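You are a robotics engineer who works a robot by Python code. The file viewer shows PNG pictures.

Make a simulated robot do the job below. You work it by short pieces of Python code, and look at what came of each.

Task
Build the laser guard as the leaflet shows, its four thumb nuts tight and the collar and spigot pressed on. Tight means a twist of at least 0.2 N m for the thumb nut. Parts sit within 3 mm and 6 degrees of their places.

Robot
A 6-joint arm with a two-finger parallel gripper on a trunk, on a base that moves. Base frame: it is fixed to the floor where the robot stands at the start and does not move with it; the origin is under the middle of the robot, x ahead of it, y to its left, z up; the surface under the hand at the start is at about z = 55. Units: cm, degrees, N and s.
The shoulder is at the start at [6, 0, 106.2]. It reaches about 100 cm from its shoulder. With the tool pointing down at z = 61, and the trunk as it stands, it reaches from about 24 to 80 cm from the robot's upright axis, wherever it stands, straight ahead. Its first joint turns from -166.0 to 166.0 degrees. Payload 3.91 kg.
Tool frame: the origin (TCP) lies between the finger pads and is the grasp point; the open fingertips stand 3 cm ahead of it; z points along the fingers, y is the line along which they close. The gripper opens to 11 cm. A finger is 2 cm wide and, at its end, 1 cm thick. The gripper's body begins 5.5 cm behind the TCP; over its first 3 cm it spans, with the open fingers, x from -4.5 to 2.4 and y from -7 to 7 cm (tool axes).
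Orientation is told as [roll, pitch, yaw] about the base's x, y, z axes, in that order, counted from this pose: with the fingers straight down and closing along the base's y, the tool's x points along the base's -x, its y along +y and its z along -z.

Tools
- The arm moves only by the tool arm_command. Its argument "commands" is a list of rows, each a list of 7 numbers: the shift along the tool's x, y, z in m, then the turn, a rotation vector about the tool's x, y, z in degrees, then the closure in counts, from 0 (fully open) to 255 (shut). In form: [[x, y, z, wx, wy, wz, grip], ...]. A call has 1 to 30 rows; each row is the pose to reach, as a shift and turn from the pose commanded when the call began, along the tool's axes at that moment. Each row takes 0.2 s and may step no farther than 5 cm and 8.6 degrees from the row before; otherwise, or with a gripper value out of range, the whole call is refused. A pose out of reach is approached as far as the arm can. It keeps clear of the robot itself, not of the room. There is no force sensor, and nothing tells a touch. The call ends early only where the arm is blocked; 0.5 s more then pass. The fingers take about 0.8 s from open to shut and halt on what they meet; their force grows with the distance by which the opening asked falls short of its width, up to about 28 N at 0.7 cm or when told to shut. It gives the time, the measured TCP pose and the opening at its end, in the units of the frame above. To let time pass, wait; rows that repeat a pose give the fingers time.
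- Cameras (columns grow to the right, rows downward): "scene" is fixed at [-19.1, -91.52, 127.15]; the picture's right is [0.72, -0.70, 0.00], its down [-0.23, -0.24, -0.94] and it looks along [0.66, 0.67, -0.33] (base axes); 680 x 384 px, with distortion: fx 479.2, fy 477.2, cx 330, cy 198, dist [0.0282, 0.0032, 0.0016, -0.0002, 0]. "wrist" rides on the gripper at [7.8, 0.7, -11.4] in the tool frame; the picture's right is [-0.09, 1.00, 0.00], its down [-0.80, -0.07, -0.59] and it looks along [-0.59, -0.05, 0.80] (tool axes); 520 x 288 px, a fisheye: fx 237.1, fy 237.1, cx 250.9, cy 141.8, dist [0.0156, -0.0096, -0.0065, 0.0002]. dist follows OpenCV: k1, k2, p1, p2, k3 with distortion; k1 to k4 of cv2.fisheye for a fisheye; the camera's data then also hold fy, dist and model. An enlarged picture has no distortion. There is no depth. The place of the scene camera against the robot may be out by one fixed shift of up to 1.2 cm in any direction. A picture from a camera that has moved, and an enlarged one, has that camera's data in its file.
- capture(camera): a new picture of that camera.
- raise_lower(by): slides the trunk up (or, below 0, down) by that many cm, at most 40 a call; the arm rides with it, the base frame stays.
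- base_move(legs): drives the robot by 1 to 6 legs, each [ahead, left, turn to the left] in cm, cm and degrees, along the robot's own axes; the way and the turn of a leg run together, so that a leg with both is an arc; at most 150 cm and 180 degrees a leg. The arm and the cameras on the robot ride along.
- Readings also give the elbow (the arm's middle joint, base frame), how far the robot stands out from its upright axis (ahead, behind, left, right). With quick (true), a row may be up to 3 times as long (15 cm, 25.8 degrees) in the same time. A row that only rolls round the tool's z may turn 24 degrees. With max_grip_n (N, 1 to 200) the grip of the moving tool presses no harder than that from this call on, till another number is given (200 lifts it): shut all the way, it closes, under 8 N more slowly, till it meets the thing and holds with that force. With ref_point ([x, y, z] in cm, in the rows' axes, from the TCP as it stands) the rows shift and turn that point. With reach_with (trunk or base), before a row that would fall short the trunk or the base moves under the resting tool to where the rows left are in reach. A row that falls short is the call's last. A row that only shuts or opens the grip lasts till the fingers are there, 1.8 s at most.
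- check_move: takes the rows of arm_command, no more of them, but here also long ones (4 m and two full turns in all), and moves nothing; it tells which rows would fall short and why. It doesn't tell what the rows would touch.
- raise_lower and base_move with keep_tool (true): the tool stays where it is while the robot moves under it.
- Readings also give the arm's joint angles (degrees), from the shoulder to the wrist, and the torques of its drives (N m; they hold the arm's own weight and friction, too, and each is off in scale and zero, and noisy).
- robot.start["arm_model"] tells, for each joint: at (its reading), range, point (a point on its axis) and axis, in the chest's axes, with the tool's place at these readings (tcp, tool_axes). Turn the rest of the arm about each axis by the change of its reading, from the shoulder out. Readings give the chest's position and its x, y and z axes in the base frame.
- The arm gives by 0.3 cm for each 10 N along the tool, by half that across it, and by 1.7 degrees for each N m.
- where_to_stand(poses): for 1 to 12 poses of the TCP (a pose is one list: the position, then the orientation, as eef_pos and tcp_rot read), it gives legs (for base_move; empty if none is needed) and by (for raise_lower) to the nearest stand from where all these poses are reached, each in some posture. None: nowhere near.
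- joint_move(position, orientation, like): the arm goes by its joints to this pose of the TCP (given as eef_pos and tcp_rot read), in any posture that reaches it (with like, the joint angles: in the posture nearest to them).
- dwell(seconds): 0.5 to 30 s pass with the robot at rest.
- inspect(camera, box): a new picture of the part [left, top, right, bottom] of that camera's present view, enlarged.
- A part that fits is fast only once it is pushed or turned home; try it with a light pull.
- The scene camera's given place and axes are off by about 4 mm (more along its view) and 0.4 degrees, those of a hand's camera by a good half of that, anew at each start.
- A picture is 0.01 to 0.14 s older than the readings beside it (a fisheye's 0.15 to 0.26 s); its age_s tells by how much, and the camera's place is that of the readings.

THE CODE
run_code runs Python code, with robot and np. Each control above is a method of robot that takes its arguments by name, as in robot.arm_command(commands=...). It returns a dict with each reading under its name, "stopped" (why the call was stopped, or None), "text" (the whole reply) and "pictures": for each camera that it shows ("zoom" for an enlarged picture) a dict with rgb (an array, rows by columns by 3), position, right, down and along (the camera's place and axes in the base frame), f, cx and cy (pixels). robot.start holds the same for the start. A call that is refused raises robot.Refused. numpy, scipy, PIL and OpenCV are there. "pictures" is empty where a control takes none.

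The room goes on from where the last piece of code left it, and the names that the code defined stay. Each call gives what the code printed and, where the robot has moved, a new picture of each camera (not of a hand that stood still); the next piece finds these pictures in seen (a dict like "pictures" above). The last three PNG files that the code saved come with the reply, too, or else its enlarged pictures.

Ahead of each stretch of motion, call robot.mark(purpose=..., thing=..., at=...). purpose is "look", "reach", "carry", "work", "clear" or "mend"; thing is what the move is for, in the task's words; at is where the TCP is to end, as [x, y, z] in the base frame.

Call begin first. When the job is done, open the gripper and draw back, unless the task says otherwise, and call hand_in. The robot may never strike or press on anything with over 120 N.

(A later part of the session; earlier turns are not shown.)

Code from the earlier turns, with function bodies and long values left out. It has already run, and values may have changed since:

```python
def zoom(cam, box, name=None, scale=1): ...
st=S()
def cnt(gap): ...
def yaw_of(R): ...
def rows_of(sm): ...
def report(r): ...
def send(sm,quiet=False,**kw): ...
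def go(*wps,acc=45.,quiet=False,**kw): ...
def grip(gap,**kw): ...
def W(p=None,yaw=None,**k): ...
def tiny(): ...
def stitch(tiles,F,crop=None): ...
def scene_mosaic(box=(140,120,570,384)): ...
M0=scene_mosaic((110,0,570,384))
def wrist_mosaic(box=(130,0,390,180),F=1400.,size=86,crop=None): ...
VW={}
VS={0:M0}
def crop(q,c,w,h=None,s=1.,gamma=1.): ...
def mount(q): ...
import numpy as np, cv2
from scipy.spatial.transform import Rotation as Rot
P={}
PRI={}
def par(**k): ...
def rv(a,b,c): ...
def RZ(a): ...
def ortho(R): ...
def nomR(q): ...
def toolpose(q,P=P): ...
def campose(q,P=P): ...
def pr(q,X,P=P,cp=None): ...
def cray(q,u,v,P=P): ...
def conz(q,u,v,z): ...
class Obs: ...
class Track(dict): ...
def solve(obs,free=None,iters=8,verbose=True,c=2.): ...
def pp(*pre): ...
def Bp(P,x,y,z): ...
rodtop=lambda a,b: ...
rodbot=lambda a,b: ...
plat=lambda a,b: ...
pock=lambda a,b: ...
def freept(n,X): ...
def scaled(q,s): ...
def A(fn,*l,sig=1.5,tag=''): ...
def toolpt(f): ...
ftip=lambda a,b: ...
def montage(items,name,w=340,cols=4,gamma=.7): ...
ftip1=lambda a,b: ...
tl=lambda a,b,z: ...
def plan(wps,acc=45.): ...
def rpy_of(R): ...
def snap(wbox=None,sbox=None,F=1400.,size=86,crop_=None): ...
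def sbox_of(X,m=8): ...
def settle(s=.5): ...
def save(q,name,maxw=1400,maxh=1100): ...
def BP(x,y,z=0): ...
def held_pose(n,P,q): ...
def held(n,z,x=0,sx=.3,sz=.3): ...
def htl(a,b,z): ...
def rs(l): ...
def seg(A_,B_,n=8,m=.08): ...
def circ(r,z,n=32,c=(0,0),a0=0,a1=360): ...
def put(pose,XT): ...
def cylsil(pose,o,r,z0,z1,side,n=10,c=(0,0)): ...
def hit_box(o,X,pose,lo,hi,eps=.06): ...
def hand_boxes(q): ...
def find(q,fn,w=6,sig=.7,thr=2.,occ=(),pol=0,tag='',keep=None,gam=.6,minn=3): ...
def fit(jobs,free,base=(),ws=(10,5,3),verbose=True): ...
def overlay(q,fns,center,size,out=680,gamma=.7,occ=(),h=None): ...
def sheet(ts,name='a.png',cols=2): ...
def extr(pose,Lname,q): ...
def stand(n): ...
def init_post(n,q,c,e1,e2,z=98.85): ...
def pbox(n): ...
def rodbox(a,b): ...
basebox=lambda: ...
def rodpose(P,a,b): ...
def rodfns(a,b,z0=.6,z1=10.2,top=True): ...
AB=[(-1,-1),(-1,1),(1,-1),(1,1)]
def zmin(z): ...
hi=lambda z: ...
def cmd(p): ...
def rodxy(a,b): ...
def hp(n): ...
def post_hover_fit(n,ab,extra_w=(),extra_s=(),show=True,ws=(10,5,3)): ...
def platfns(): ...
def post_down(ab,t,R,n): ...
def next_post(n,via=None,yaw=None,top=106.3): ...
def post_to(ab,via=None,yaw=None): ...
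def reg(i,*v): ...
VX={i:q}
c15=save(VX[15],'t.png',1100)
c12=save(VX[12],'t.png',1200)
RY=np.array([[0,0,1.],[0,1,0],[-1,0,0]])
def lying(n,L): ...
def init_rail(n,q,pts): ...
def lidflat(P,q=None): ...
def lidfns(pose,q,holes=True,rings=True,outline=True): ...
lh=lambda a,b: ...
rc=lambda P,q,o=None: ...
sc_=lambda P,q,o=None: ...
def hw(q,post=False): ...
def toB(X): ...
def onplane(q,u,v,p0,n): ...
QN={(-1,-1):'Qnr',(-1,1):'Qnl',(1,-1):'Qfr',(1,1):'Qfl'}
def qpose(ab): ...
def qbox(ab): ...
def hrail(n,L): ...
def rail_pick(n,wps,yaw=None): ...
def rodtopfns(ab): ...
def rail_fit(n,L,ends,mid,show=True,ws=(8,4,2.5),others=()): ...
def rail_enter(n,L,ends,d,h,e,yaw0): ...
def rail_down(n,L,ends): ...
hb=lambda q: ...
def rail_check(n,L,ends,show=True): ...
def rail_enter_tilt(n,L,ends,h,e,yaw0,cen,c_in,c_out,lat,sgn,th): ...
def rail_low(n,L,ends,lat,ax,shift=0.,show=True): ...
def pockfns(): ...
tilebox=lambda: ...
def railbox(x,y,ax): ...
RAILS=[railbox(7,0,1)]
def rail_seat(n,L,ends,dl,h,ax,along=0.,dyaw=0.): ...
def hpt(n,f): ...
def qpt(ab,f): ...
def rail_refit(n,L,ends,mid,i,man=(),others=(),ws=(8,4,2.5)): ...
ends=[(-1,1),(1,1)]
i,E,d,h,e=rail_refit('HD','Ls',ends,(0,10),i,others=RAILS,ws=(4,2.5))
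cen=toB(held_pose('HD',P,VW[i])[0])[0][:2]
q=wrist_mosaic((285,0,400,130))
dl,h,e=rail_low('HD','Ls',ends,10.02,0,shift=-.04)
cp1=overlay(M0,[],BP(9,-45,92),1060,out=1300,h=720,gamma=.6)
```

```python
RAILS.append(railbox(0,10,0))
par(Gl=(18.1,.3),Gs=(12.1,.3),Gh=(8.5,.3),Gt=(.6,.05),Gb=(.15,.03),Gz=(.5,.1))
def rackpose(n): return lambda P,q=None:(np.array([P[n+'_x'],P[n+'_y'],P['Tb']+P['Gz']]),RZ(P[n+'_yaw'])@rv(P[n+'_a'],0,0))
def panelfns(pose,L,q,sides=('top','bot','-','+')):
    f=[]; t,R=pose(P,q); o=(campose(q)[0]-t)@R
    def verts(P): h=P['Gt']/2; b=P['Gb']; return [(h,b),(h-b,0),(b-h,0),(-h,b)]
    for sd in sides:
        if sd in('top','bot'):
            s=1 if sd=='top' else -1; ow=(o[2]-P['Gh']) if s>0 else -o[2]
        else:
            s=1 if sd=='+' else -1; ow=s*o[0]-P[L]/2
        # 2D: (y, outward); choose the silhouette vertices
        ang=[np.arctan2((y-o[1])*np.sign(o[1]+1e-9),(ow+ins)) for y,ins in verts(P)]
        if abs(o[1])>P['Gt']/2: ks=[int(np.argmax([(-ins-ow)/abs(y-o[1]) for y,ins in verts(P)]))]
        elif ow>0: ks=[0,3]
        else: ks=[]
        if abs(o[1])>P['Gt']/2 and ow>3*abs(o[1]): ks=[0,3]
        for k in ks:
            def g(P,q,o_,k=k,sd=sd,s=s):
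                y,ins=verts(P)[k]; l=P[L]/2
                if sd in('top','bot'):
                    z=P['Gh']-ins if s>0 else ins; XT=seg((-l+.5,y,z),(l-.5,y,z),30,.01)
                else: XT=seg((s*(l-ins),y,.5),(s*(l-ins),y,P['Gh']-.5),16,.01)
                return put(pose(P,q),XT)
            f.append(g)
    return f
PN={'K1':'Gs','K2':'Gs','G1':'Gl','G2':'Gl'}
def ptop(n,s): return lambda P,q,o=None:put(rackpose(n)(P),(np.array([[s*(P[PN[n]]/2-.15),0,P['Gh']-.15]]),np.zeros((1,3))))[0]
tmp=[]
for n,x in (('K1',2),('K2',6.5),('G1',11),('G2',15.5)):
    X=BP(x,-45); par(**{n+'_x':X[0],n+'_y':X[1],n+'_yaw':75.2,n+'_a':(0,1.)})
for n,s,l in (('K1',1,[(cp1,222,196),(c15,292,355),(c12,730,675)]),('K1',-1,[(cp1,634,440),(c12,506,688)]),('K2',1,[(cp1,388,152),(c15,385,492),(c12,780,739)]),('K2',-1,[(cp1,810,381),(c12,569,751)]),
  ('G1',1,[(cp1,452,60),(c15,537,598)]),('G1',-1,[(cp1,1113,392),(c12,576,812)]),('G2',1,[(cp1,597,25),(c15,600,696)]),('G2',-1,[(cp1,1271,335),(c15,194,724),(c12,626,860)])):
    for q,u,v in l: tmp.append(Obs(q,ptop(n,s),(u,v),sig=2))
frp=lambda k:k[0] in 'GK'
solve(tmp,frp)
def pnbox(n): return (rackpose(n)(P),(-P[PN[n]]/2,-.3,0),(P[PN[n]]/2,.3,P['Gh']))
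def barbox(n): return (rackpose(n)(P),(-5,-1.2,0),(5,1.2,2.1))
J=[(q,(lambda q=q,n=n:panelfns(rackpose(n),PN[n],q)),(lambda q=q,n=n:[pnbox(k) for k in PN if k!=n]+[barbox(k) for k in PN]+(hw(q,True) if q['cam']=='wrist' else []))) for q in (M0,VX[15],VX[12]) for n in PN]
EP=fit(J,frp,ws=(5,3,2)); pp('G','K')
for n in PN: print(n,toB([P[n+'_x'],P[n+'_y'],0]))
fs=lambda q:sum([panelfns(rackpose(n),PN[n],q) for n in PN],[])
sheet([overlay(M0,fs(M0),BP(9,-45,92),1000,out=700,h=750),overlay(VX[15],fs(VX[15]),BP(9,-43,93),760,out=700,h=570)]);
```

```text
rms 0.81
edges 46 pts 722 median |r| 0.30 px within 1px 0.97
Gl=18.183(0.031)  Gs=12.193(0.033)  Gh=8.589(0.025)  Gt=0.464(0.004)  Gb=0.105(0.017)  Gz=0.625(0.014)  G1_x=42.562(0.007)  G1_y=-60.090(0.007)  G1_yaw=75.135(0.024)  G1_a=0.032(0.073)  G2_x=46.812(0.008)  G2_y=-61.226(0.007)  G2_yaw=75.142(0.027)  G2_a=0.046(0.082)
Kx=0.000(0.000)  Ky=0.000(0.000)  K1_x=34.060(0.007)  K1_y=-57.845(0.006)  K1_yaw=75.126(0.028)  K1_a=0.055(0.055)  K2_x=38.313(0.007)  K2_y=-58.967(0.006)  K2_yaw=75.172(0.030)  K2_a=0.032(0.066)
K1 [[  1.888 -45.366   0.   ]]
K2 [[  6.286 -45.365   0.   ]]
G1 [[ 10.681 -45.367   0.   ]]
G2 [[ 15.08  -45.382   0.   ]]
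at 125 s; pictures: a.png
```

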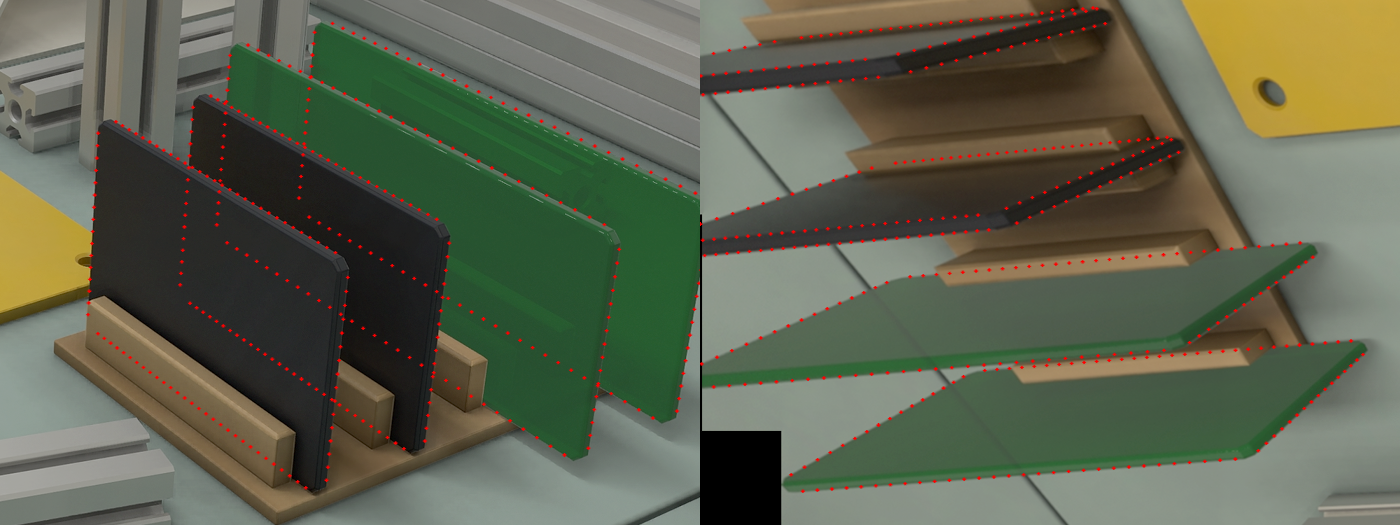

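```python
par(Gt=(.48,.02))
def panel_pick(n,wps):
    g=np.array([P[n+'_x'],P[n+'_y'],P['Tb']+P['Gz']+P['Gh']]); yw=P[n+'_yaw']-180
    robot.mark(purpose='reach',thing='green panel' if n[0]=='G' else 'black panel',at=g.round(1).tolist())
    sm=plan(wps+[W(cmd(g+[0,0,6.5]),yw,r=2),W(cmd(g),v=10)]); r=send(np.vstack([sm,np.r_[sm[-1,:6],0]]))
    assert .3<r['finger_gap']<.6 and not r['stopped']
def hpan(n): return lambda P,q:held_pose(n,P,q)
def lyr(x,y,ax):
    L='Ls' if ax==0 else 'Ll'
    def f(P,q=None):
        R=RZ(P['Byaw']+90*ax)@RY; return Bp(P,x,y,1.5)-R[:,2]*P[L]/2,R
    return f,L
def panel_fit(n,L,ends,mid,i=None,ws=(14,7,4,2.5),others=(),man=()):
    if i is None:
        i=snap((160,0,340,170),sbox_of([rodxy(*ends[0])+[0,0,9],rodxy(*ends[1])+[0,0,9],rodxy(*ends[0])-[0,0,8],rodxy(*ends[1])-[0,0,8]],12)); w=VW[i]
        w2=zoom('wrist',[180,0,320,6] if L=='Gl' else [200,0,300,8]); w2.update({k:w[k] for k in('cam','id','gap','tcp','rot')}); VX[i]=w2
    w,w2,s=VW[i],VX[i],VS[i]
    hb=lambda q:(held_pose(n,P,q),(-P[L]/2,-.25,0),(P[L]/2,.25,P['Gh'])); J=[]
    for q in (w,w2,s):
        J.append((q,(lambda q=q:panelfns(hpan(n),L,q)),(lambda q=q:hand_boxes(q)+[qbox(e) for e in AB]+[rodbox(*e) for e in AB])))
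        for e in (ends if q is s else ends[:1]):
            J.append((q,(lambda q=q,e=e:extr(qpose(e),'Lp',q)),(lambda q=q,e=e:hand_boxes(q)+[hb(q),basebox(),rodbox(*e)]+[qbox(k) for k in AB if k!=e]+RAILS+list(others))))
        if q is not s: J.append((q,rodtopfns(ends[0])+pockfns(),(lambda q=q:hand_boxes(q)+[hb(q),tilebox()]+[qbox(k) for k in AB]+RAILS+list(others))))
    fr=lambda k:k.startswith(n+'_') or k.startswith('v%d_'%i) or k[0]=='Q'
    if man: solve(man,fr)
    E=fit(J,fr,ws=ws); pp(n+'_','v%d_'%i); pp(*[QN[e] for e in ends])
    t,R=held_pose(n,P,w); tb=toB(t)[0]; e=Rot.from_matrix(RZ(-P['Byaw'])@R).as_euler('xyz',degrees=True)
    pc=[toB(qpose(k)(P)[0])[0] for k in ends]; tg=((pc[0]+pc[1])/2)[:2]; dd=pc[1]-pc[0]; ty=np.degrees(np.arctan2(dd[1],dd[0]))
    print('panel bottom (plate)',tb,'target',tg,'err',tb[:2]-tg,'above post top %.2f'%(t[2]-(P['T']+P['Bf']+11)),'angles',e,'target yaw %.2f'%ty)
    e0=qpose(ends[0])(P)[0]+[0,0,11]
    fs=lambda q:panelfns(hpan(n),L,q)+sum([extr(qpose(k),'Lp',q) for k in ends],[])
    v=sheet([overlay(w2,fs(w2),e0+(t-e0)*.2,w2['f']*.36,out=560),overlay(s,fs(s),t+[0,0,2],600,out=700,h=480,occ=hand_boxes(s))])
    return i,v,RZ(P['Byaw'])@np.r_[tg-tb[:2],0],t[2]-(P['T']+P['Bf']),(ty-e[2]+90)%180-90
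for ab,n in QN.items():
    for k in ('x','y','yaw'): PRI[n+'_'+k]=(float(np.clip(P[n+'_'+k],-.05,.05)) if k!='yaw' else 0.,.02 if k!='yaw' else .5)
PRI['Qfr_x']=(.05,.02);P['Qfr_x']=.05;PRI['Qfl_x']=(.045,.02)
robot.mark(purpose='clear',thing='short rail',at=BP(0,10,106).round(1).tolist())
grip(4.6,quiet=True)
st.off=np.array([-.06,-.14,.05])
panel_pick('G2',[W([st.P[0],st.P[1],107.5],r=2.5),W(cmd(BP(7,-22,107.5)),-70,r=6,gap=2.4)])
robot.mark(purpose='carry',thing='green panel',at=BP(7,0,100.4).round(1).tolist())
st.off=np.array([.0,-.13,.08]); yw=P['Byaw']-90
r=go(W(st.P+[0,0,10.5],r=3,v=14),W(cmd(BP(8,-25,112)),r=5),W(cmd(BP(7,0,112)),yw,r=1),W(cmd(BP(7,0,109.8)),v=6)); settle()
held('HG2',-8.6,sx=.2); ends=[(1,1),(1,-1)]
i,v,d,h,dy=panel_fit('HG2','Gl',ends,(7,0))
```

```text
t 132.7 pos [46.88, -61.31, 97.26] rot [0.0, 0.1, -104.9] gap 0.44 | cmd [ 46.872 -61.086  97.111] [   0.       0.    -104.858] | stop None
  q [51.2, 67.9, 0.0, 28.8, 0.0, 83.3, 53.6] tau [-0.6, -22.41, -1.11, -9.6, -0.77, -0.17, 0.15] chest [0.11, -0.27, 106.23]
t 137.6 pos [50.54, -15.32, 109.88] rot [0.0, 0.1, -104.9] gap 0.44 | cmd [ 50.575 -15.154 109.72 ] [   0.       0.    -104.778] | stop None
  q [11.0, 25.8, 0.0, 83.8, 0.1, 70.4, 93.8] tau [0.16, -11.23, -0.87, -8.63, -0.7, -0.13, 0.09] chest [0.11, -0.06, 106.14]
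stop 33 tool [ 50.536 -15.399 109.712] [  -0.04     0.059 -105.026] minus cmd [-0.039 -0.245 -0.008] [-0.04   0.059 -0.248]
edges 51 pts 463 median |r| 0.19 px within 1px 0.95
HG2_x=-0.080(0.019)  HG2_y=-0.006(0.003)  HG2_z=-8.538(0.026)  HG2_a=-0.089(0.022)  HG2_b=-0.102(0.081)  HG2_c=0.008(0.027)
v33_x=-0.003(0.011)  v33_y=0.119(0.010)  v33_z=0.042(0.025)  v33_a=-0.045(0.035)  v33_b=0.003(0.035)  v33_c=0.090(0.028)
Qfl_x=0.046(0.004)  Qfl_y=0.034(0.006)  Qfl_yaw=0.001(0.133)
Qfr_x=0.033(0.006)  Qfr_y=-0.055(0.010)  Qfr_yaw=0.343(0.238)
panel bottom (plate) [  6.947   0.075 101.217] target [ 7.038 -0.011] err [-0.09   0.086] above post top 0.75 angles [ -0.12   -0.087 -90.149] target yaw -90.04
at 138 s; pictures: scene, wrist, a.png
```

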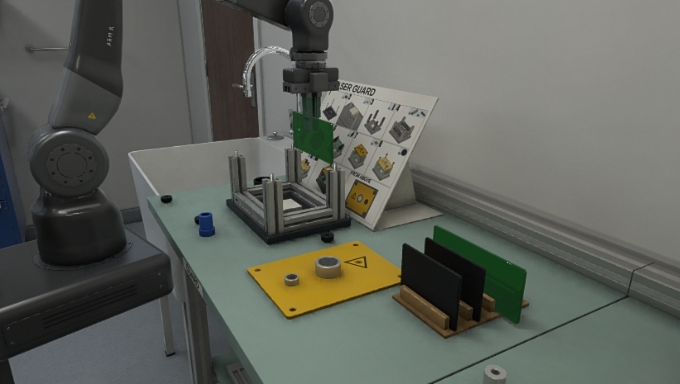

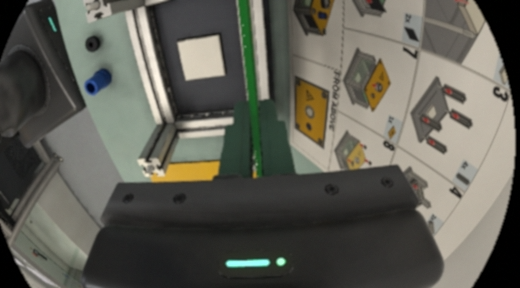

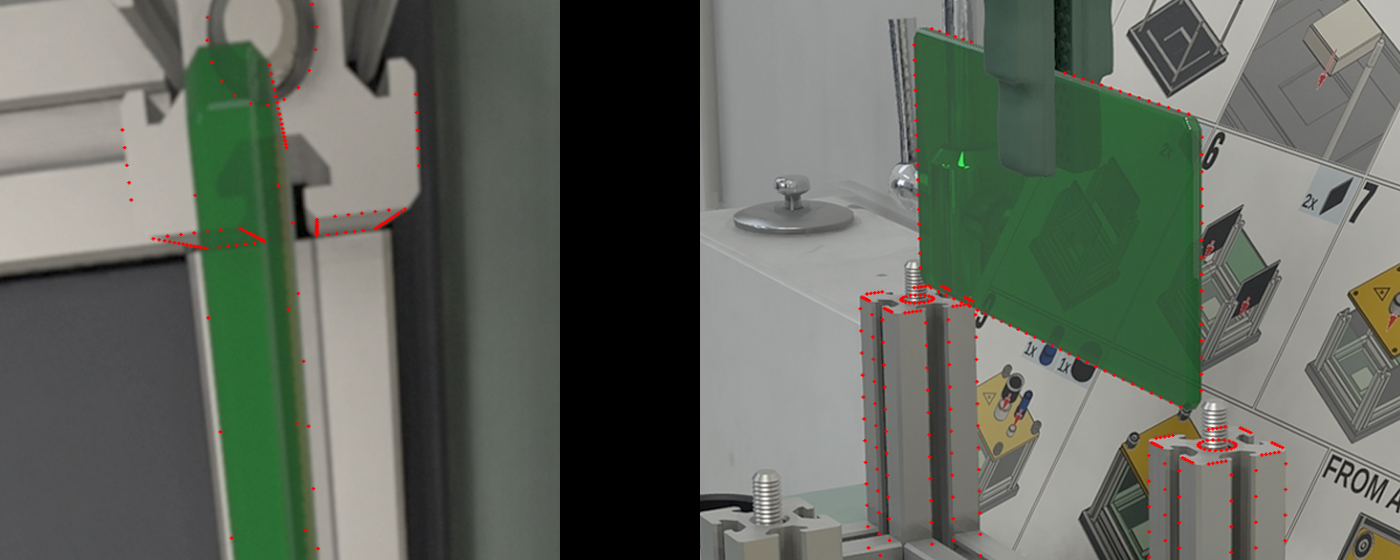

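```python
tipf=lambda n,L:hpt(n,lambda P:(-P[L]/2,0,P['Gh']-.3))
print(pr(v[0],tipf('HG2','Gl')(P,v[0])), 'seen (222,42)')
def panel_enter(n,L,ends,d,h,dy):
    z0=st.P[2]-h; st.z0=z0; p=st.P+d
    r=go(W([p[0],p[1],z0+11.35],st.rpy[2]+dy,v=2.5,r=.1),W([p[0],p[1],z0+10.],v=2.5))
    i=snap(None,sbox_of([rodxy(*ends[0])+[0,0,8],rodxy(*ends[1])+[0,0,8],rodxy(*ends[0])-[0,0,4],rodxy(*ends[1])-[0,0,4]],10)); s=VS[i]
    w2=zoom('wrist',[180,0,320,6] if L=='Gl' else [200,0,300,8]); w2.update({k:VW[i][k] for k in('cam','id','gap','tcp','rot')})
    t,R=held_pose(n,P,s); e0=qpose(ends[0])(P)[0]+[0,0,11]
    sheet([overlay(w2,[],e0+(t-e0)*.1,w2['f']*.3,out=420),overlay(s,panelfns(hpan(n),L,s),t+[0,0,3],560,out=640,h=400,occ=hand_boxes(s)+[qbox(k) for k in AB])])
if abs(pr(v[0],tipf('HG2','Gl')(P,v[0]))[0,1]-42)<8: panel_enter('HG2','Gl',ends,d,h,dy)
```

```text
[[223.258  39.638]] seen (222,42)
t 139.2 pos [50.54, -15.36, 108.17] rot [0.0, 0.1, -104.9] gap 0.44 | cmd [ 50.64  -15.26  107.974] [   0.       0.    -104.664] | stop None
  q [11.1, 27.0, 0.0, 85.1, 0.1, 67.9, 93.7] tau [0.19, -12.28, -1.01, -8.32, -0.69, -0.12, 0.03] chest [0.12, -0.07, 106.14]
stop 34 tool [ 50.648 -15.505 107.934] [   0.075    0.11  -104.809] minus cmd [ 0.008 -0.245 -0.04 ] [ 0.075  0.11  -0.145]
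at 139 s; pictures: scene, wrist, a.png
```

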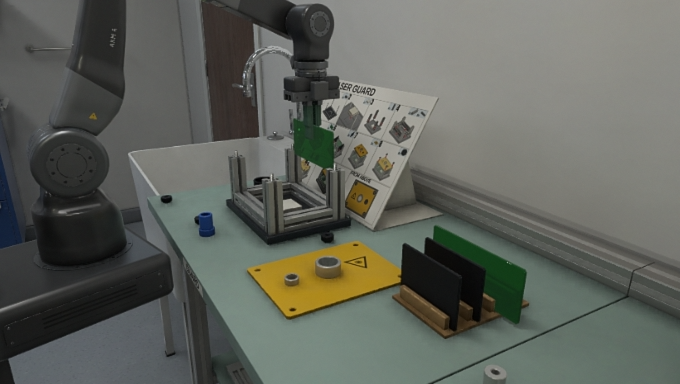

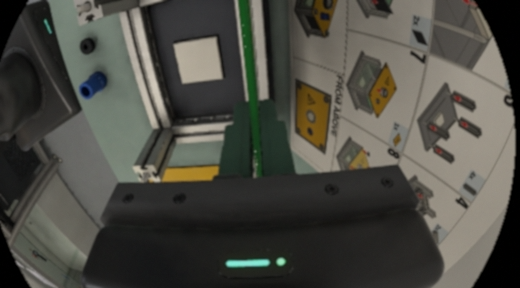

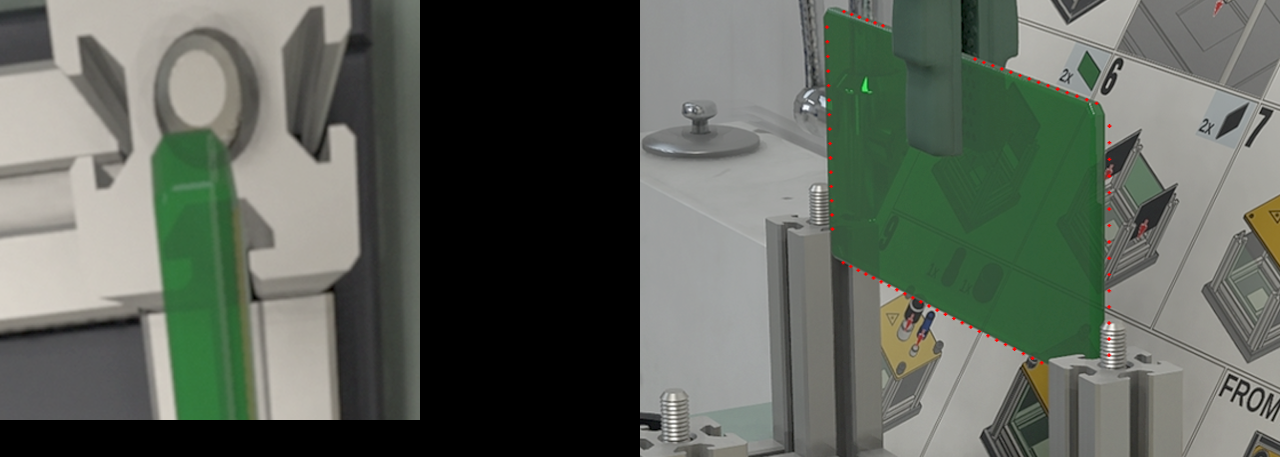

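```python
def panel_down(n,L,ends,show=True):
    r=go(W([st.P[0],st.P[1],st.z0+3.5],v=8,r=.1),W([st.P[0],st.P[1],st.z0+2.26],v=2.5))
    i=snap(None,sbox_of([rodxy(*ends[0])+[0,0,2],rodxy(*ends[1])+[0,0,2],rodxy(*ends[0])-[0,0,13],rodxy(*ends[1])-[0,0,13]],10)); s=VS[i]
    E=fit([(s,(lambda:panelfns(hpan(n),L,s,('top',))),(lambda:hand_boxes(s)+[qbox(e) for e in AB]))],lambda k:k=='v%d_z'%i,ws=(6,3))
    t,R=held_pose(n,P,s); print('panel top below post top %.2f'%(P['T']+P['Bf']+11-t[2]-P['Gh']))
    if show: sheet([overlay(s,panelfns(hpan(n),L,s,('top',)),t+[0,0,4],600,out=760,h=500,occ=hand_boxes(s)+[qbox(k) for k in AB],gamma=.6)])
panel_down('HG2','Gl',ends)
```

```text
t 141.2 pos [50.59, -15.47, 100.34] rot [0.0, 0.1, -104.8] gap 0.44 | cmd [ 50.64  -15.26  100.234] [   0.       0.    -104.664] | stop None
  q [11.2, 33.2, 0.0, 90.3, 0.1, 56.5, 93.6] tau [-0.21, -12.05, -1.21, -6.96, -0.75, -0.22, 0.03] chest [0.12, -0.06, 106.14]
stop 35 tool [ 50.75  -15.502 100.364] [   0.088    0.11  -104.891] minus cmd [ 0.11  -0.241  0.13 ] [ 0.088  0.11  -0.227]
edges 1 pts 19 median |r| 0.19 px within 1px 1.00
panel top below post top 0.13
at 141 s; pictures: scene, wrist, a.png
```

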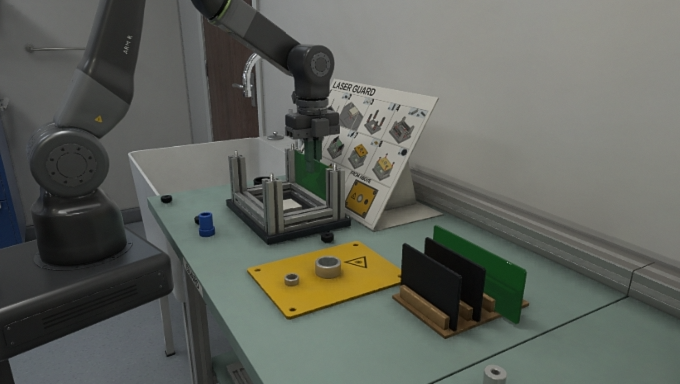

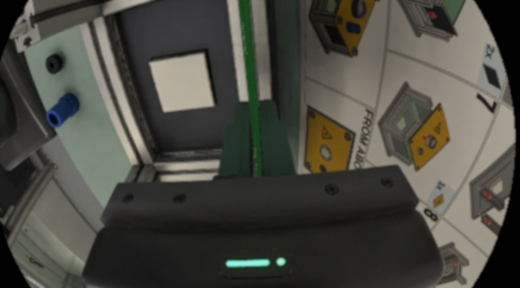

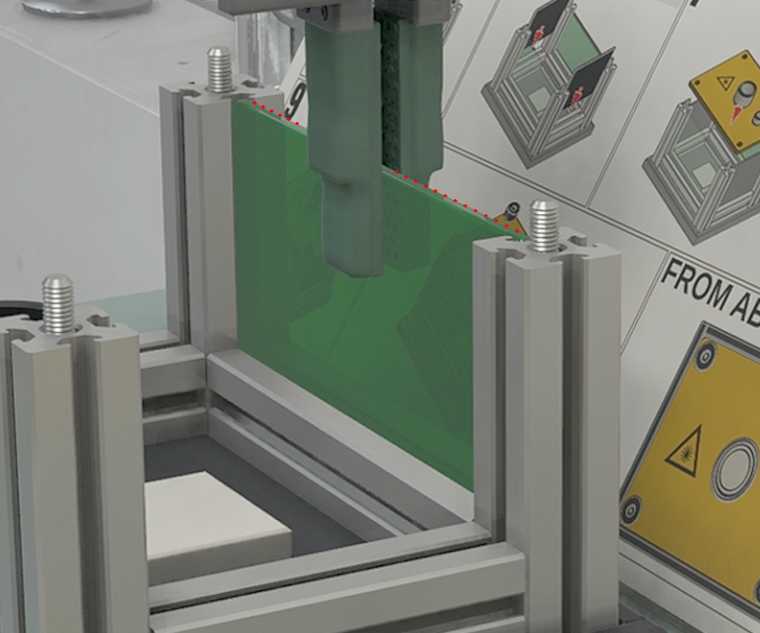

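```python
def rack_check(names):
    s=scene_mosaic(sbox_of([BP(1,-55,88),BP(16,-55,88),BP(1,-36,98),BP(16,-36,98)],4)); s['id']=0
    for n in names:
        E=[find(s,f,5,occ=[pnbox(k) for k in names if k!=n]+[barbox(k) for k in PN]) for f in panelfns(rackpose(n),PN[n],s)]
        print(n,[round(float(np.median(e.res(P)*e.sig)),1) for e in E if e])
    tiny()
rack_check(['K1','K2','G1'])
robot.mark(purpose='clear',thing='green panel',at=BP(7,0,106).round(1).tolist())
grip(2.4,quiet=True)
st.off=np.array([-.02,-.2,.1])
panel_pick('G1',[W([st.P[0],st.P[1],107.5],r=2.5),W(cmd(BP(8.5,-22,107)),r=6)])
robot.mark(purpose='carry',thing='green panel',at=BP(-7,0,100.4).round(1).tolist())
st.off=np.array([-.03,-.14,.08]); yw=P['Byaw']-90
r=go(W(st.P+[0,0,11],r=3,v=14),W(cmd(BP(2,-27,112)),r=5),W(cmd(BP(-7,0,112)),yw,r=1),W(cmd(BP(-7,0,109.8)),v=6)); settle()
held('HG1',-8.6,sx=.2); ends=[(-1,1),(-1,-1)]
i,v,d,h,dy=panel_fit('HG1','Gl',ends,(-7,0)); print(pr(v[0],tipf('HG1','Gl')(P,v[0])))
```

```text
K1 [-0.1, 0.1, -0.0]
K2 [-0.4, 0.5, -0.3]
G1 [0.3, -0.0, -0.3, -0.2]
t 147.4 pos [42.49, -60.01, 97.12] rot [-0.1, 0.2, -104.8] gap 0.46 | cmd [ 42.582 -59.89   97.061] [   0.       0.    -104.865] | stop None
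  q [53.4, 62.4, 0.0, 40.3, 0.0, 77.4, 51.4] tau [0.4, -20.05, -1.11, -8.62, -0.71, 0.34, -0.01] chest [0.07, -0.33, 106.27]
t 152.5 pos [36.97, -11.73, 109.79] rot [-0.1, 0.1, -104.8] gap 0.46 | cmd [ 37.068 -11.573 109.72 ] [   0.       0.    -104.778] | stop None
  q [9.5, 8.9, 0.0, 105.0, 0.1, 66.2, 95.3] tau [-0.55, -5.87, -1.04, -8.29, -0.76, -0.09, -0.08] chest [0.03, -0.02, 106.1]
stop 36 tool [ 37.028 -11.702 109.753] [  -0.219    0.074 -104.903] minus cmd [-0.04  -0.13   0.033] [-0.219  0.074 -0.125]
edges 48 pts 466 median |r| 0.25 px within 1px 0.93
HG1_x=0.011(0.022)  HG1_y=0.001(0.004)  HG1_z=-8.572(0.026)  HG1_a=-0.075(0.023)  HG1_b=-0.045(0.092)  HG1_c=0.048(0.028)
v36_x=0.059(0.009)  v36_y=-0.026(0.009)  v36_z=-0.019(0.024)  v36_a=0.013(0.036)  v36_b=0.118(0.034)  v36_c=-0.048(0.028)
Qnl_x=0.042(0.004)  Qnl_y=0.041(0.005)  Qnl_yaw=0.117(0.128)
Qnr_x=-0.006(0.005)  Qnr_y=-0.107(0.011)  Qnr_yaw=0.400(0.207)
panel bottom (plate) [ -6.997  -0.006 101.161] target [-6.98  -0.033] err [-0.018  0.027] above post top 0.69 angles [ -0.412   0.011 -90.124] target yaw -90.14
[[228.614  60.622]]
at 153 s; pictures: scene, wrist, a.png
```

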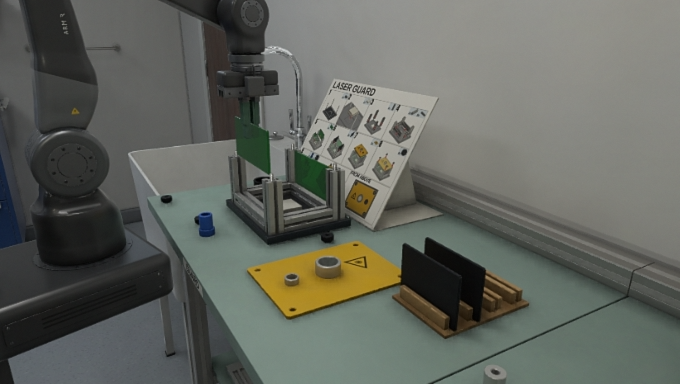

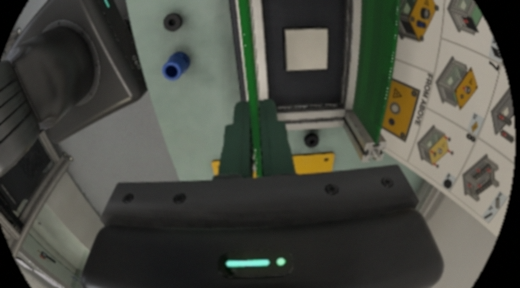

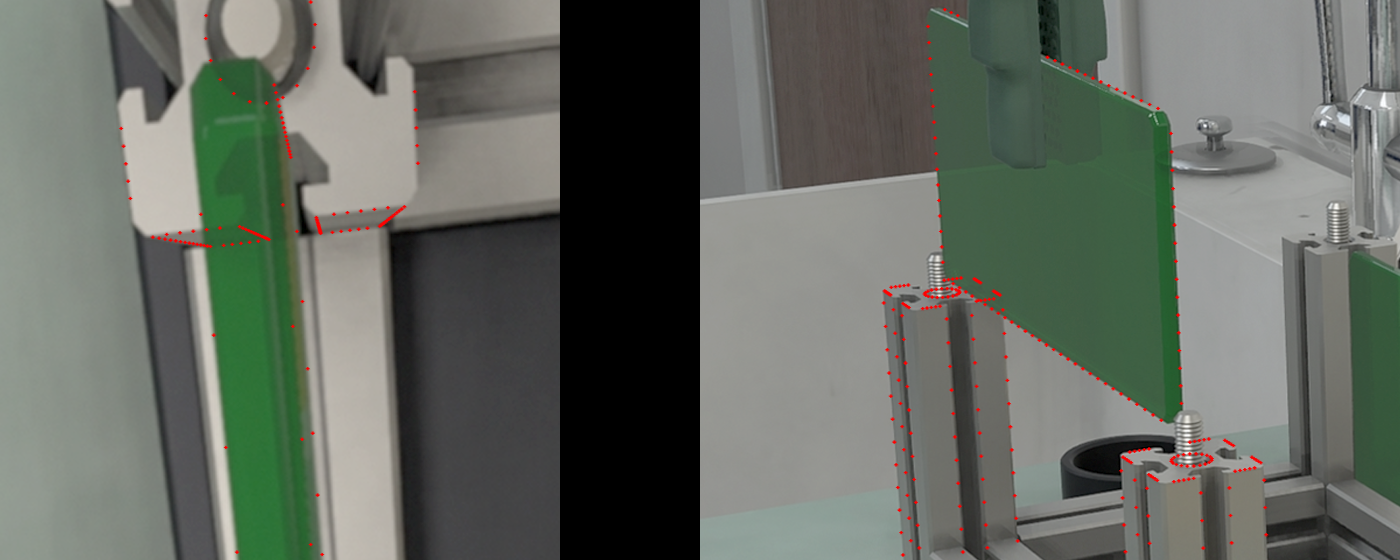

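```python
panel_enter('HG1','Gl',ends,RZ(P['Byaw'])@np.array([.03,0,0]),h,0.05)
```

```text
t 154.1 pos [37.11, -11.82, 108.11] rot [-0.1, 0.1, -104.8] gap 0.46 | cmd [ 37.097 -11.581 108.03 ] [   0.       0.    -104.728] | stop None
  q [9.5, 10.3, 0.0, 106.6, 0.2, 63.2, 95.2] tau [-0.57, -6.29, -0.68, -7.9, -0.74, -0.21, 0.11] chest [0.03, -0.02, 106.1]
stop 37 tool [ 37.255 -11.802 108.113] [  -0.148    0.212 -104.849] minus cmd [ 0.158 -0.221  0.083] [-0.148  0.212 -0.121]
at 154 s; pictures: scene, wrist, a.png
```

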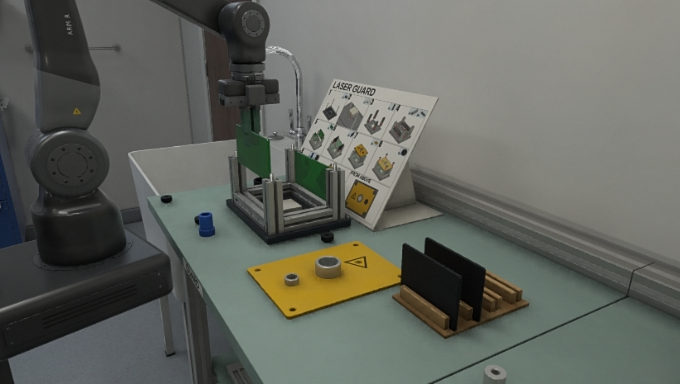

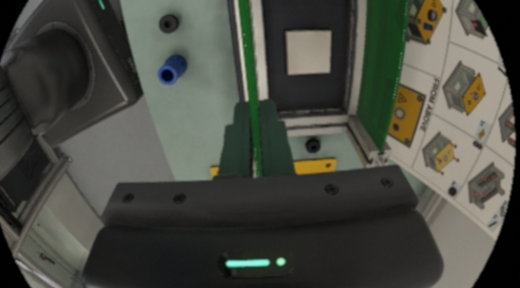

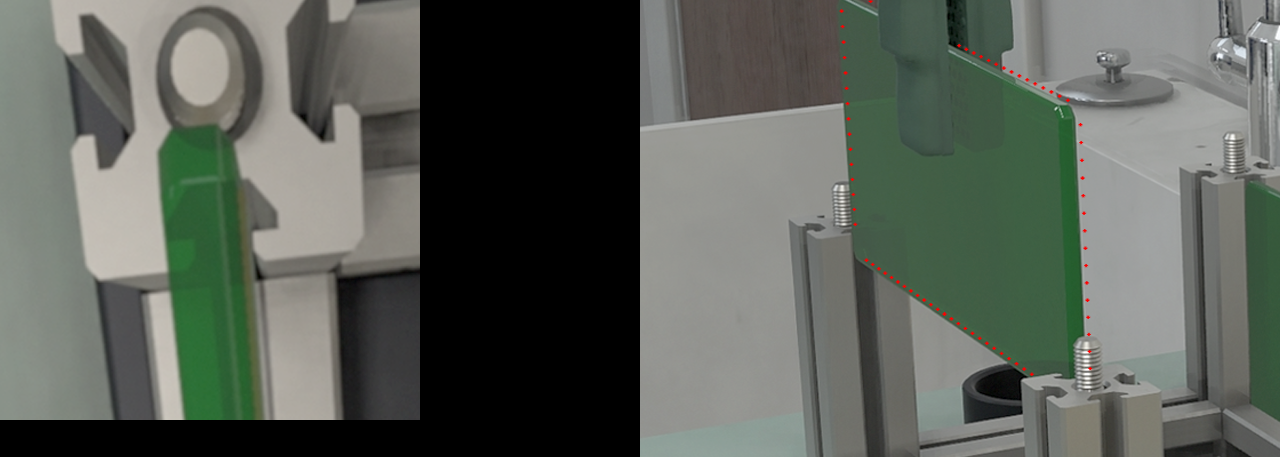

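```python
panel_down('HG1','Gl',ends); rack_check(['K1','K2']); s=VS[st.n]; sheet([overlay(s,[],BP(-7,0,96),600,out=700,h=500,gamma=.6)]);
```

```text
t 156.1 pos [36.99, -11.8, 100.32] rot [-0.1, 0.2, -104.8] gap 0.46 | cmd [ 37.097 -11.581 100.29 ] [   0.       0.    -104.728] | stop None
  q [9.4, 18.7, 0.0, 112.9, 0.2, 48.6, 95.2] tau [-0.31, -7.87, -1.36, -6.94, -0.84, -0.22, 0.15] chest [0.04, -0.02, 106.1]
stop 38 tool [ 37.179 -11.777 100.27 ] [  -0.218    0.164 -104.855] minus cmd [ 0.082 -0.197 -0.019] [-0.218  0.164 -0.127]
edges 1 pts 17 median |r| 0.28 px within 1px 0.94
panel top below post top 0.16
K1 [-0.1, 0.1, -0.0]
K2 [0.6, 0.2, -0.3]
at 156 s; pictures: scene, wrist, a.png
```

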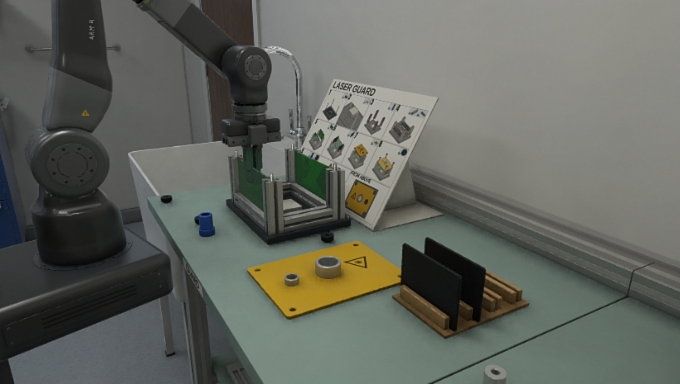

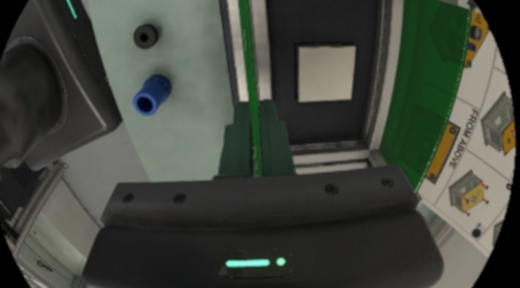

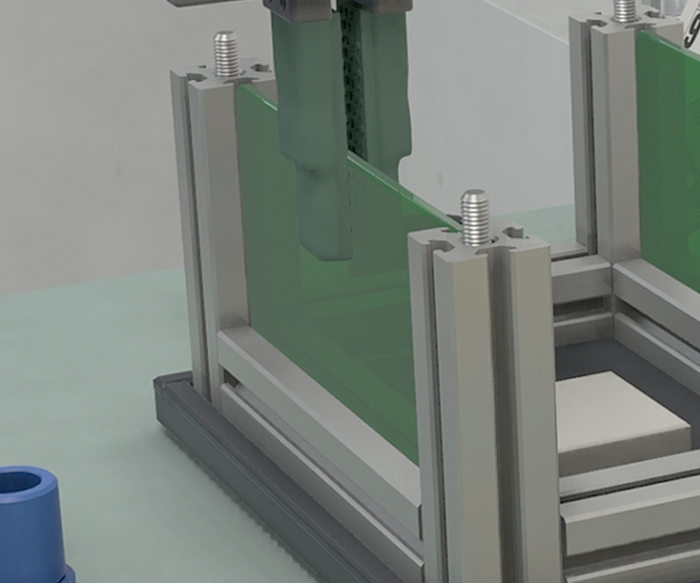

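```python
robot.mark(purpose='clear',thing='green panel',at=BP(-7,0,106).round(1).tolist())
grip(2.4,quiet=True)
st.off=np.array([-.04,-.16,.08])
panel_pick('K2',[W([st.P[0],st.P[1],107.5],r=2.5),W(cmd(BP(-1,-22,107)),r=6)])
robot.mark(purpose='carry',thing='black panel',at=BP(0,10,100.4).round(1).tolist())
st.off=np.array([.0,-.08,.08]); yw=P['Byaw']
r=go(W(st.P+[0,0,11],r=3,v=14),W(cmd(BP(3,-27,112)),-78,r=5),W(cmd(BP(0,10,112)),yw,r=1),W(cmd(BP(0,10,109.8)),v=6)); settle()
held('HK2',-8.6,sx=.2); ends=[(-1,1),(1,1)]
i,v,d,h,dy=panel_fit('HK2','Gs',ends,(0,10)); print(pr(v[0],tipf('HK2','Gs')(P,v[0])))
```

```text
t 162.4 pos [38.27, -58.99, 97.22] rot [-0.1, 0.2, -104.7] gap 0.46 | cmd [ 38.353 -58.807  97.081] [   0.       0.    -104.828] | stop None
  q [55.7, 57.9, 0.0, 49.4, 0.1, 72.8, 49.1] tau [0.37, -19.74, -1.1, -8.91, -0.72, 0.0, 0.13] chest [0.13, -0.28, 106.17]
t 167.9 pos [46.21, -3.77, 109.71] rot [-0.1, 0.0, -14.8] gap 0.46 | cmd [ 46.357  -3.749 109.72 ] [  0.      0.    -14.778] | stop None
  q [-3.8, 17.9, 0.0, 94.5, 0.0, 67.6, 18.6] tau [0.18, -8.24, -1.28, -8.34, -0.68, -0.09, 0.03] chest [0.12, -0.13, 106.2]
stop 39 tool [ 46.279  -3.832 109.76 ] [ -0.102   0.007 -14.738] minus cmd [-0.078 -0.083  0.04 ] [-0.102  0.007  0.041]
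edges 52 pts 426 median |r| 0.21 px within 1px 0.95
HK2_x=0.077(0.010)  HK2_y=-0.001(0.004)  HK2_z=-8.522(0.019)  HK2_a=-0.032(0.020)  HK2_b=-0.288(0.089)  HK2_c=-0.009(0.039)
v39_x=0.036(0.007)  v39_y=0.008(0.008)  v39_z=-0.025(0.018)  v39_a=-0.025(0.027)  v39_b=-0.058(0.039)  v39_c=0.032(0.038)
Qnl_x=0.043(0.003)  Qnl_y=0.041(0.004)  Qnl_yaw=0.141(0.098)
Qfl_x=0.036(0.007)  Qfl_y=0.013(0.014)  Qfl_yaw=0.125(0.261)
panel bottom (plate) [  0.042   9.977 101.214] target [ 0.04  10.019] err [ 0.002 -0.043] above post top 0.74 angles [-0.144 -0.344  0.064] target yaw -0.11
[[257.461 380.166]]
at 168 s; pictures: scene, wrist, a.png
```

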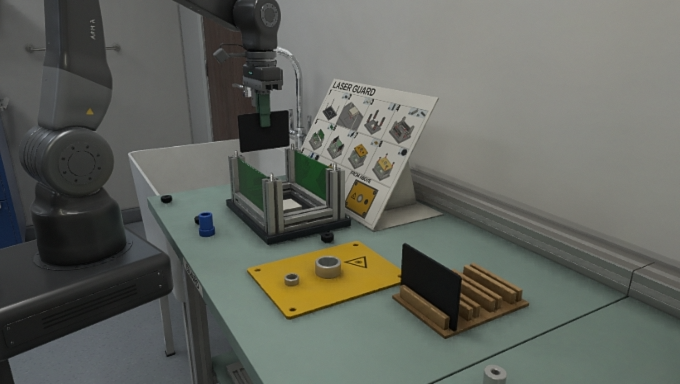

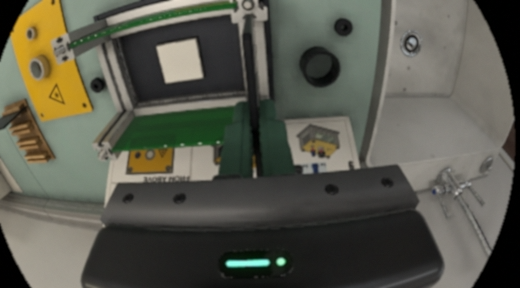

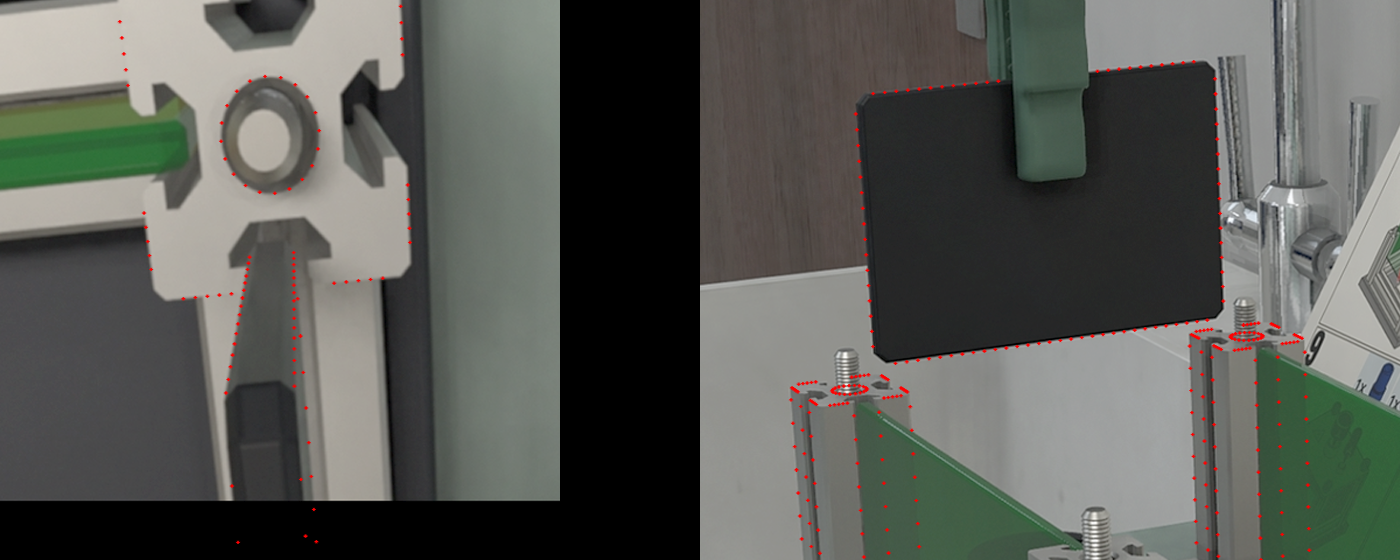

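```python
panel_enter('HK2','Gs',ends,d,h,dy*.7)
```

```text
t 169.5 pos [46.21, -3.84, 108.08] rot [0.0, 0.0, -14.8] gap 0.46 | cmd [ 46.366  -3.707 107.977] [  0.      0.    -14.903] | stop None
  q [-3.8, 19.2, 0.0, 96.1, 0.0, 64.7, 18.6] tau [0.07, -8.2, -1.71, -8.87, -0.79, -0.07, 0.1] chest [0.12, -0.13, 106.2]
stop 40 tool [ 46.301  -3.909 108.091] [  0.006  -0.008 -14.868] minus cmd [-0.065 -0.201  0.114] [ 0.006 -0.008  0.035]
at 170 s; pictures: scene, wrist, a.png
```

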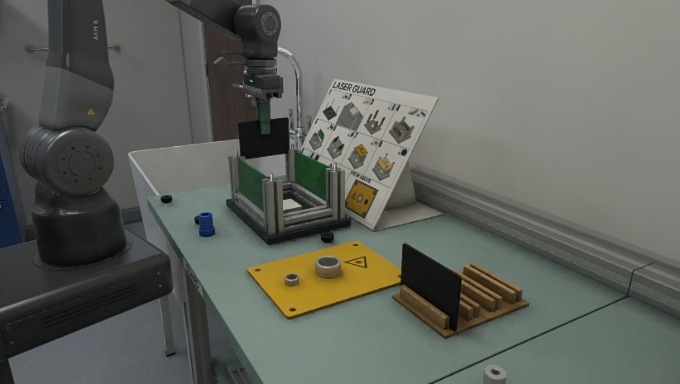

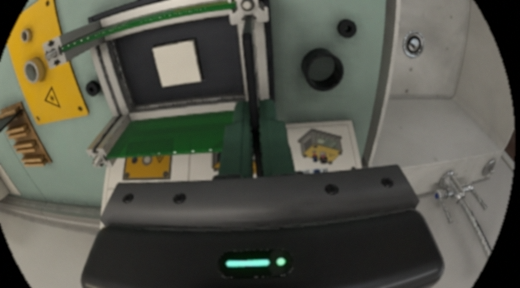

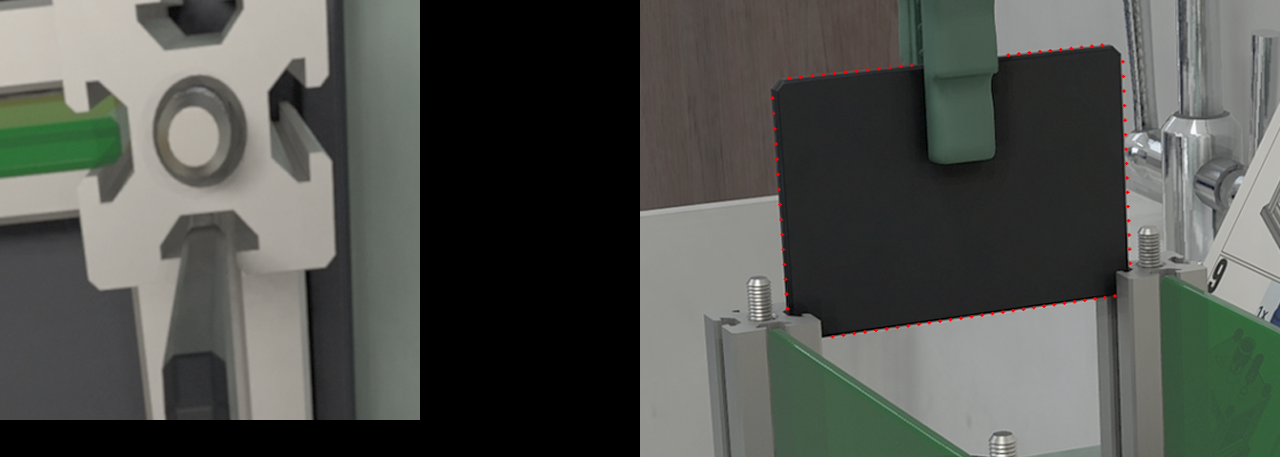

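```python
rack_check(['K1']); panel_down('HK2','Gs',ends)
```

```text
K1 [0.6, 0.2, -0.0]
t 171.4 pos [46.42, -3.93, 100.35] rot [-0.1, 0.2, -14.8] gap 0.46 | cmd [ 46.366  -3.707 100.237] [  0.      0.    -14.903] | stop None
  q [-3.8, 26.5, 0.0, 101.5, 0.0, 52.1, 18.5] tau [0.25, -9.98, -1.73, -6.46, -0.76, -0.21, 0.13] chest [0.15, -0.13, 106.2]
stop 41 tool [ 46.398  -3.92  100.27 ] [ -0.028   0.072 -14.779] minus cmd [ 0.032 -0.212  0.034] [-0.028  0.072  0.125]
edges 1 pts 20 median |r| 0.25 px within 1px 0.95
panel top below post top 0.12
at 171 s; pictures: scene, wrist, a.png
```

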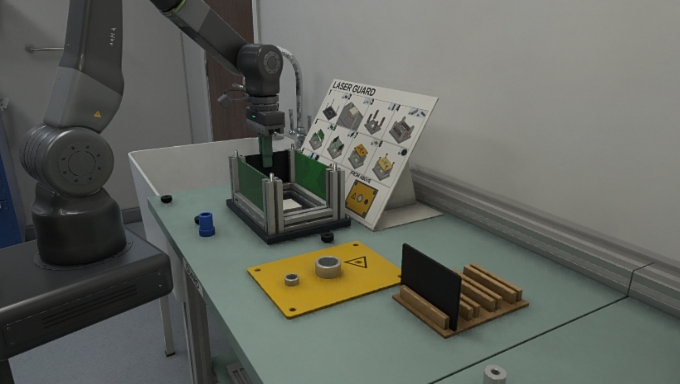

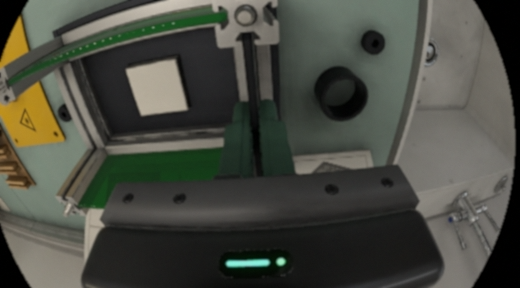

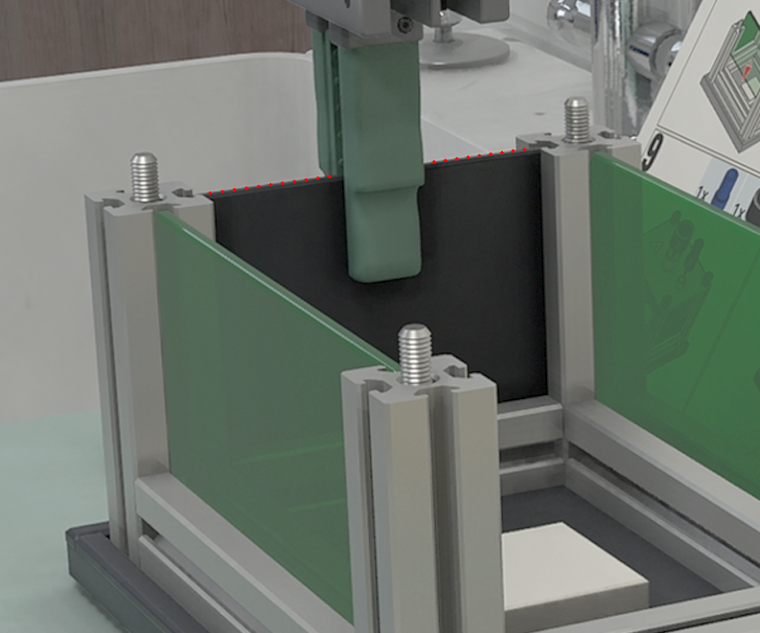

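```python
robot.mark(purpose='clear',thing='black panel',at=BP(0,10,106).round(1).tolist())
grip(2.4,quiet=True)
i=snap((290,10,410,130)); VX['col']=VW[i]
st.off=np.array([-.04,-.16,.08])
panel_pick('K1',[W([st.P[0],st.P[1],107.5],r=2.5),W(cmd(BP(1,-22,107)),-75,r=6)])
robot.mark(purpose='carry',thing='black panel',at=BP(0,-10,100.4).round(1).tolist())
st.off=np.array([-.06,-.14,.08]); yw=P['Byaw']
r=go(W(st.P+[0,0,8],r=3,v=14),W(cmd(BP(1,-28,112)),-60,r=5),W(cmd(BP(0,-10,112)),yw,r=1),W(cmd(BP(0,-10,109.8)),v=6)); settle()
held('HK1',-8.6,sx=.2); ends=[(-1,-1),(1,-1)]
i,v,d,h,dy=panel_fit('HK1','Gs',ends,(0,-10)); print(pr(v[0],tipf('HK1','Gs')(P,v[0])))
```

```text
stop 42 tool [ 46.432  -4.003 100.259] [  0.077   0.15  -14.914] minus cmd [ 0.066 -0.295  0.022] [ 0.077  0.15  -0.011]
t 178.2 pos [33.93, -57.83, 97.06] rot [-0.1, 0.0, -105.0] gap 0.45 | cmd [ 34.1   -57.685  97.081] [   0.       0.    -104.874] | stop None
  q [58.4, 54.2, 0.0, 57.0, 0.1, 68.7, 46.5] tau [-1.43, -18.91, -0.67, -7.75, -0.79, 0.03, 0.09] chest [0.06, -0.24, 106.3]
t 182.4 pos [41.2, -23.16, 109.86] rot [0.2, -0.2, -14.7] gap 0.45 | cmd [ 41.316 -23.028 109.72 ] [  0.      0.    -14.778] | stop None
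  q [24.4, 19.8, 0.0, 92.0, 0.1, 68.0, -9.7] tau [-0.42, -9.05, -1.29, -8.44, -0.82, -0.16, 0.06] chest [0.09, -0.09, 106.23]
stop 43 tool [ 41.265 -23.091 109.879] [  0.07   -0.142 -14.777] minus cmd [-0.051 -0.064  0.159] [ 0.07  -0.142  0.001]
edges 59 pts 521 median |r| 0.28 px within 1px 0.94
HK1_x=-0.082(0.009)  HK1_y=-0.001(0.004)  HK1_z=-8.584(0.017)  HK1_a=-0.006(0.021)  HK1_b=-0.093(0.082)  HK1_c=-0.093(0.039)
v43_x=-0.009(0.005)  v43_y=-0.023(0.008)  v43_z=-0.057(0.015)  v43_a=0.123(0.032)  v43_b=-0.141(0.029)  v43_c=0.001(0.032)
Qnr_x=0.020(0.002)  Qnr_y=-0.046(0.003)  Qnr_yaw=-0.029(0.077)
Qfr_x=0.033(0.007)  Qfr_y=-0.075(0.011)  Qfr_yaw=0.397(0.240)
panel bottom (plate) [ -0.058  -9.916 101.237] target [  0.027 -10.053] err [-0.085  0.137] above post top 0.77 angles [ 0.22  -0.34  -0.092] target yaw -0.12
[[270.357 366.906]]
at 183 s; pictures: scene, wrist, a.png
```

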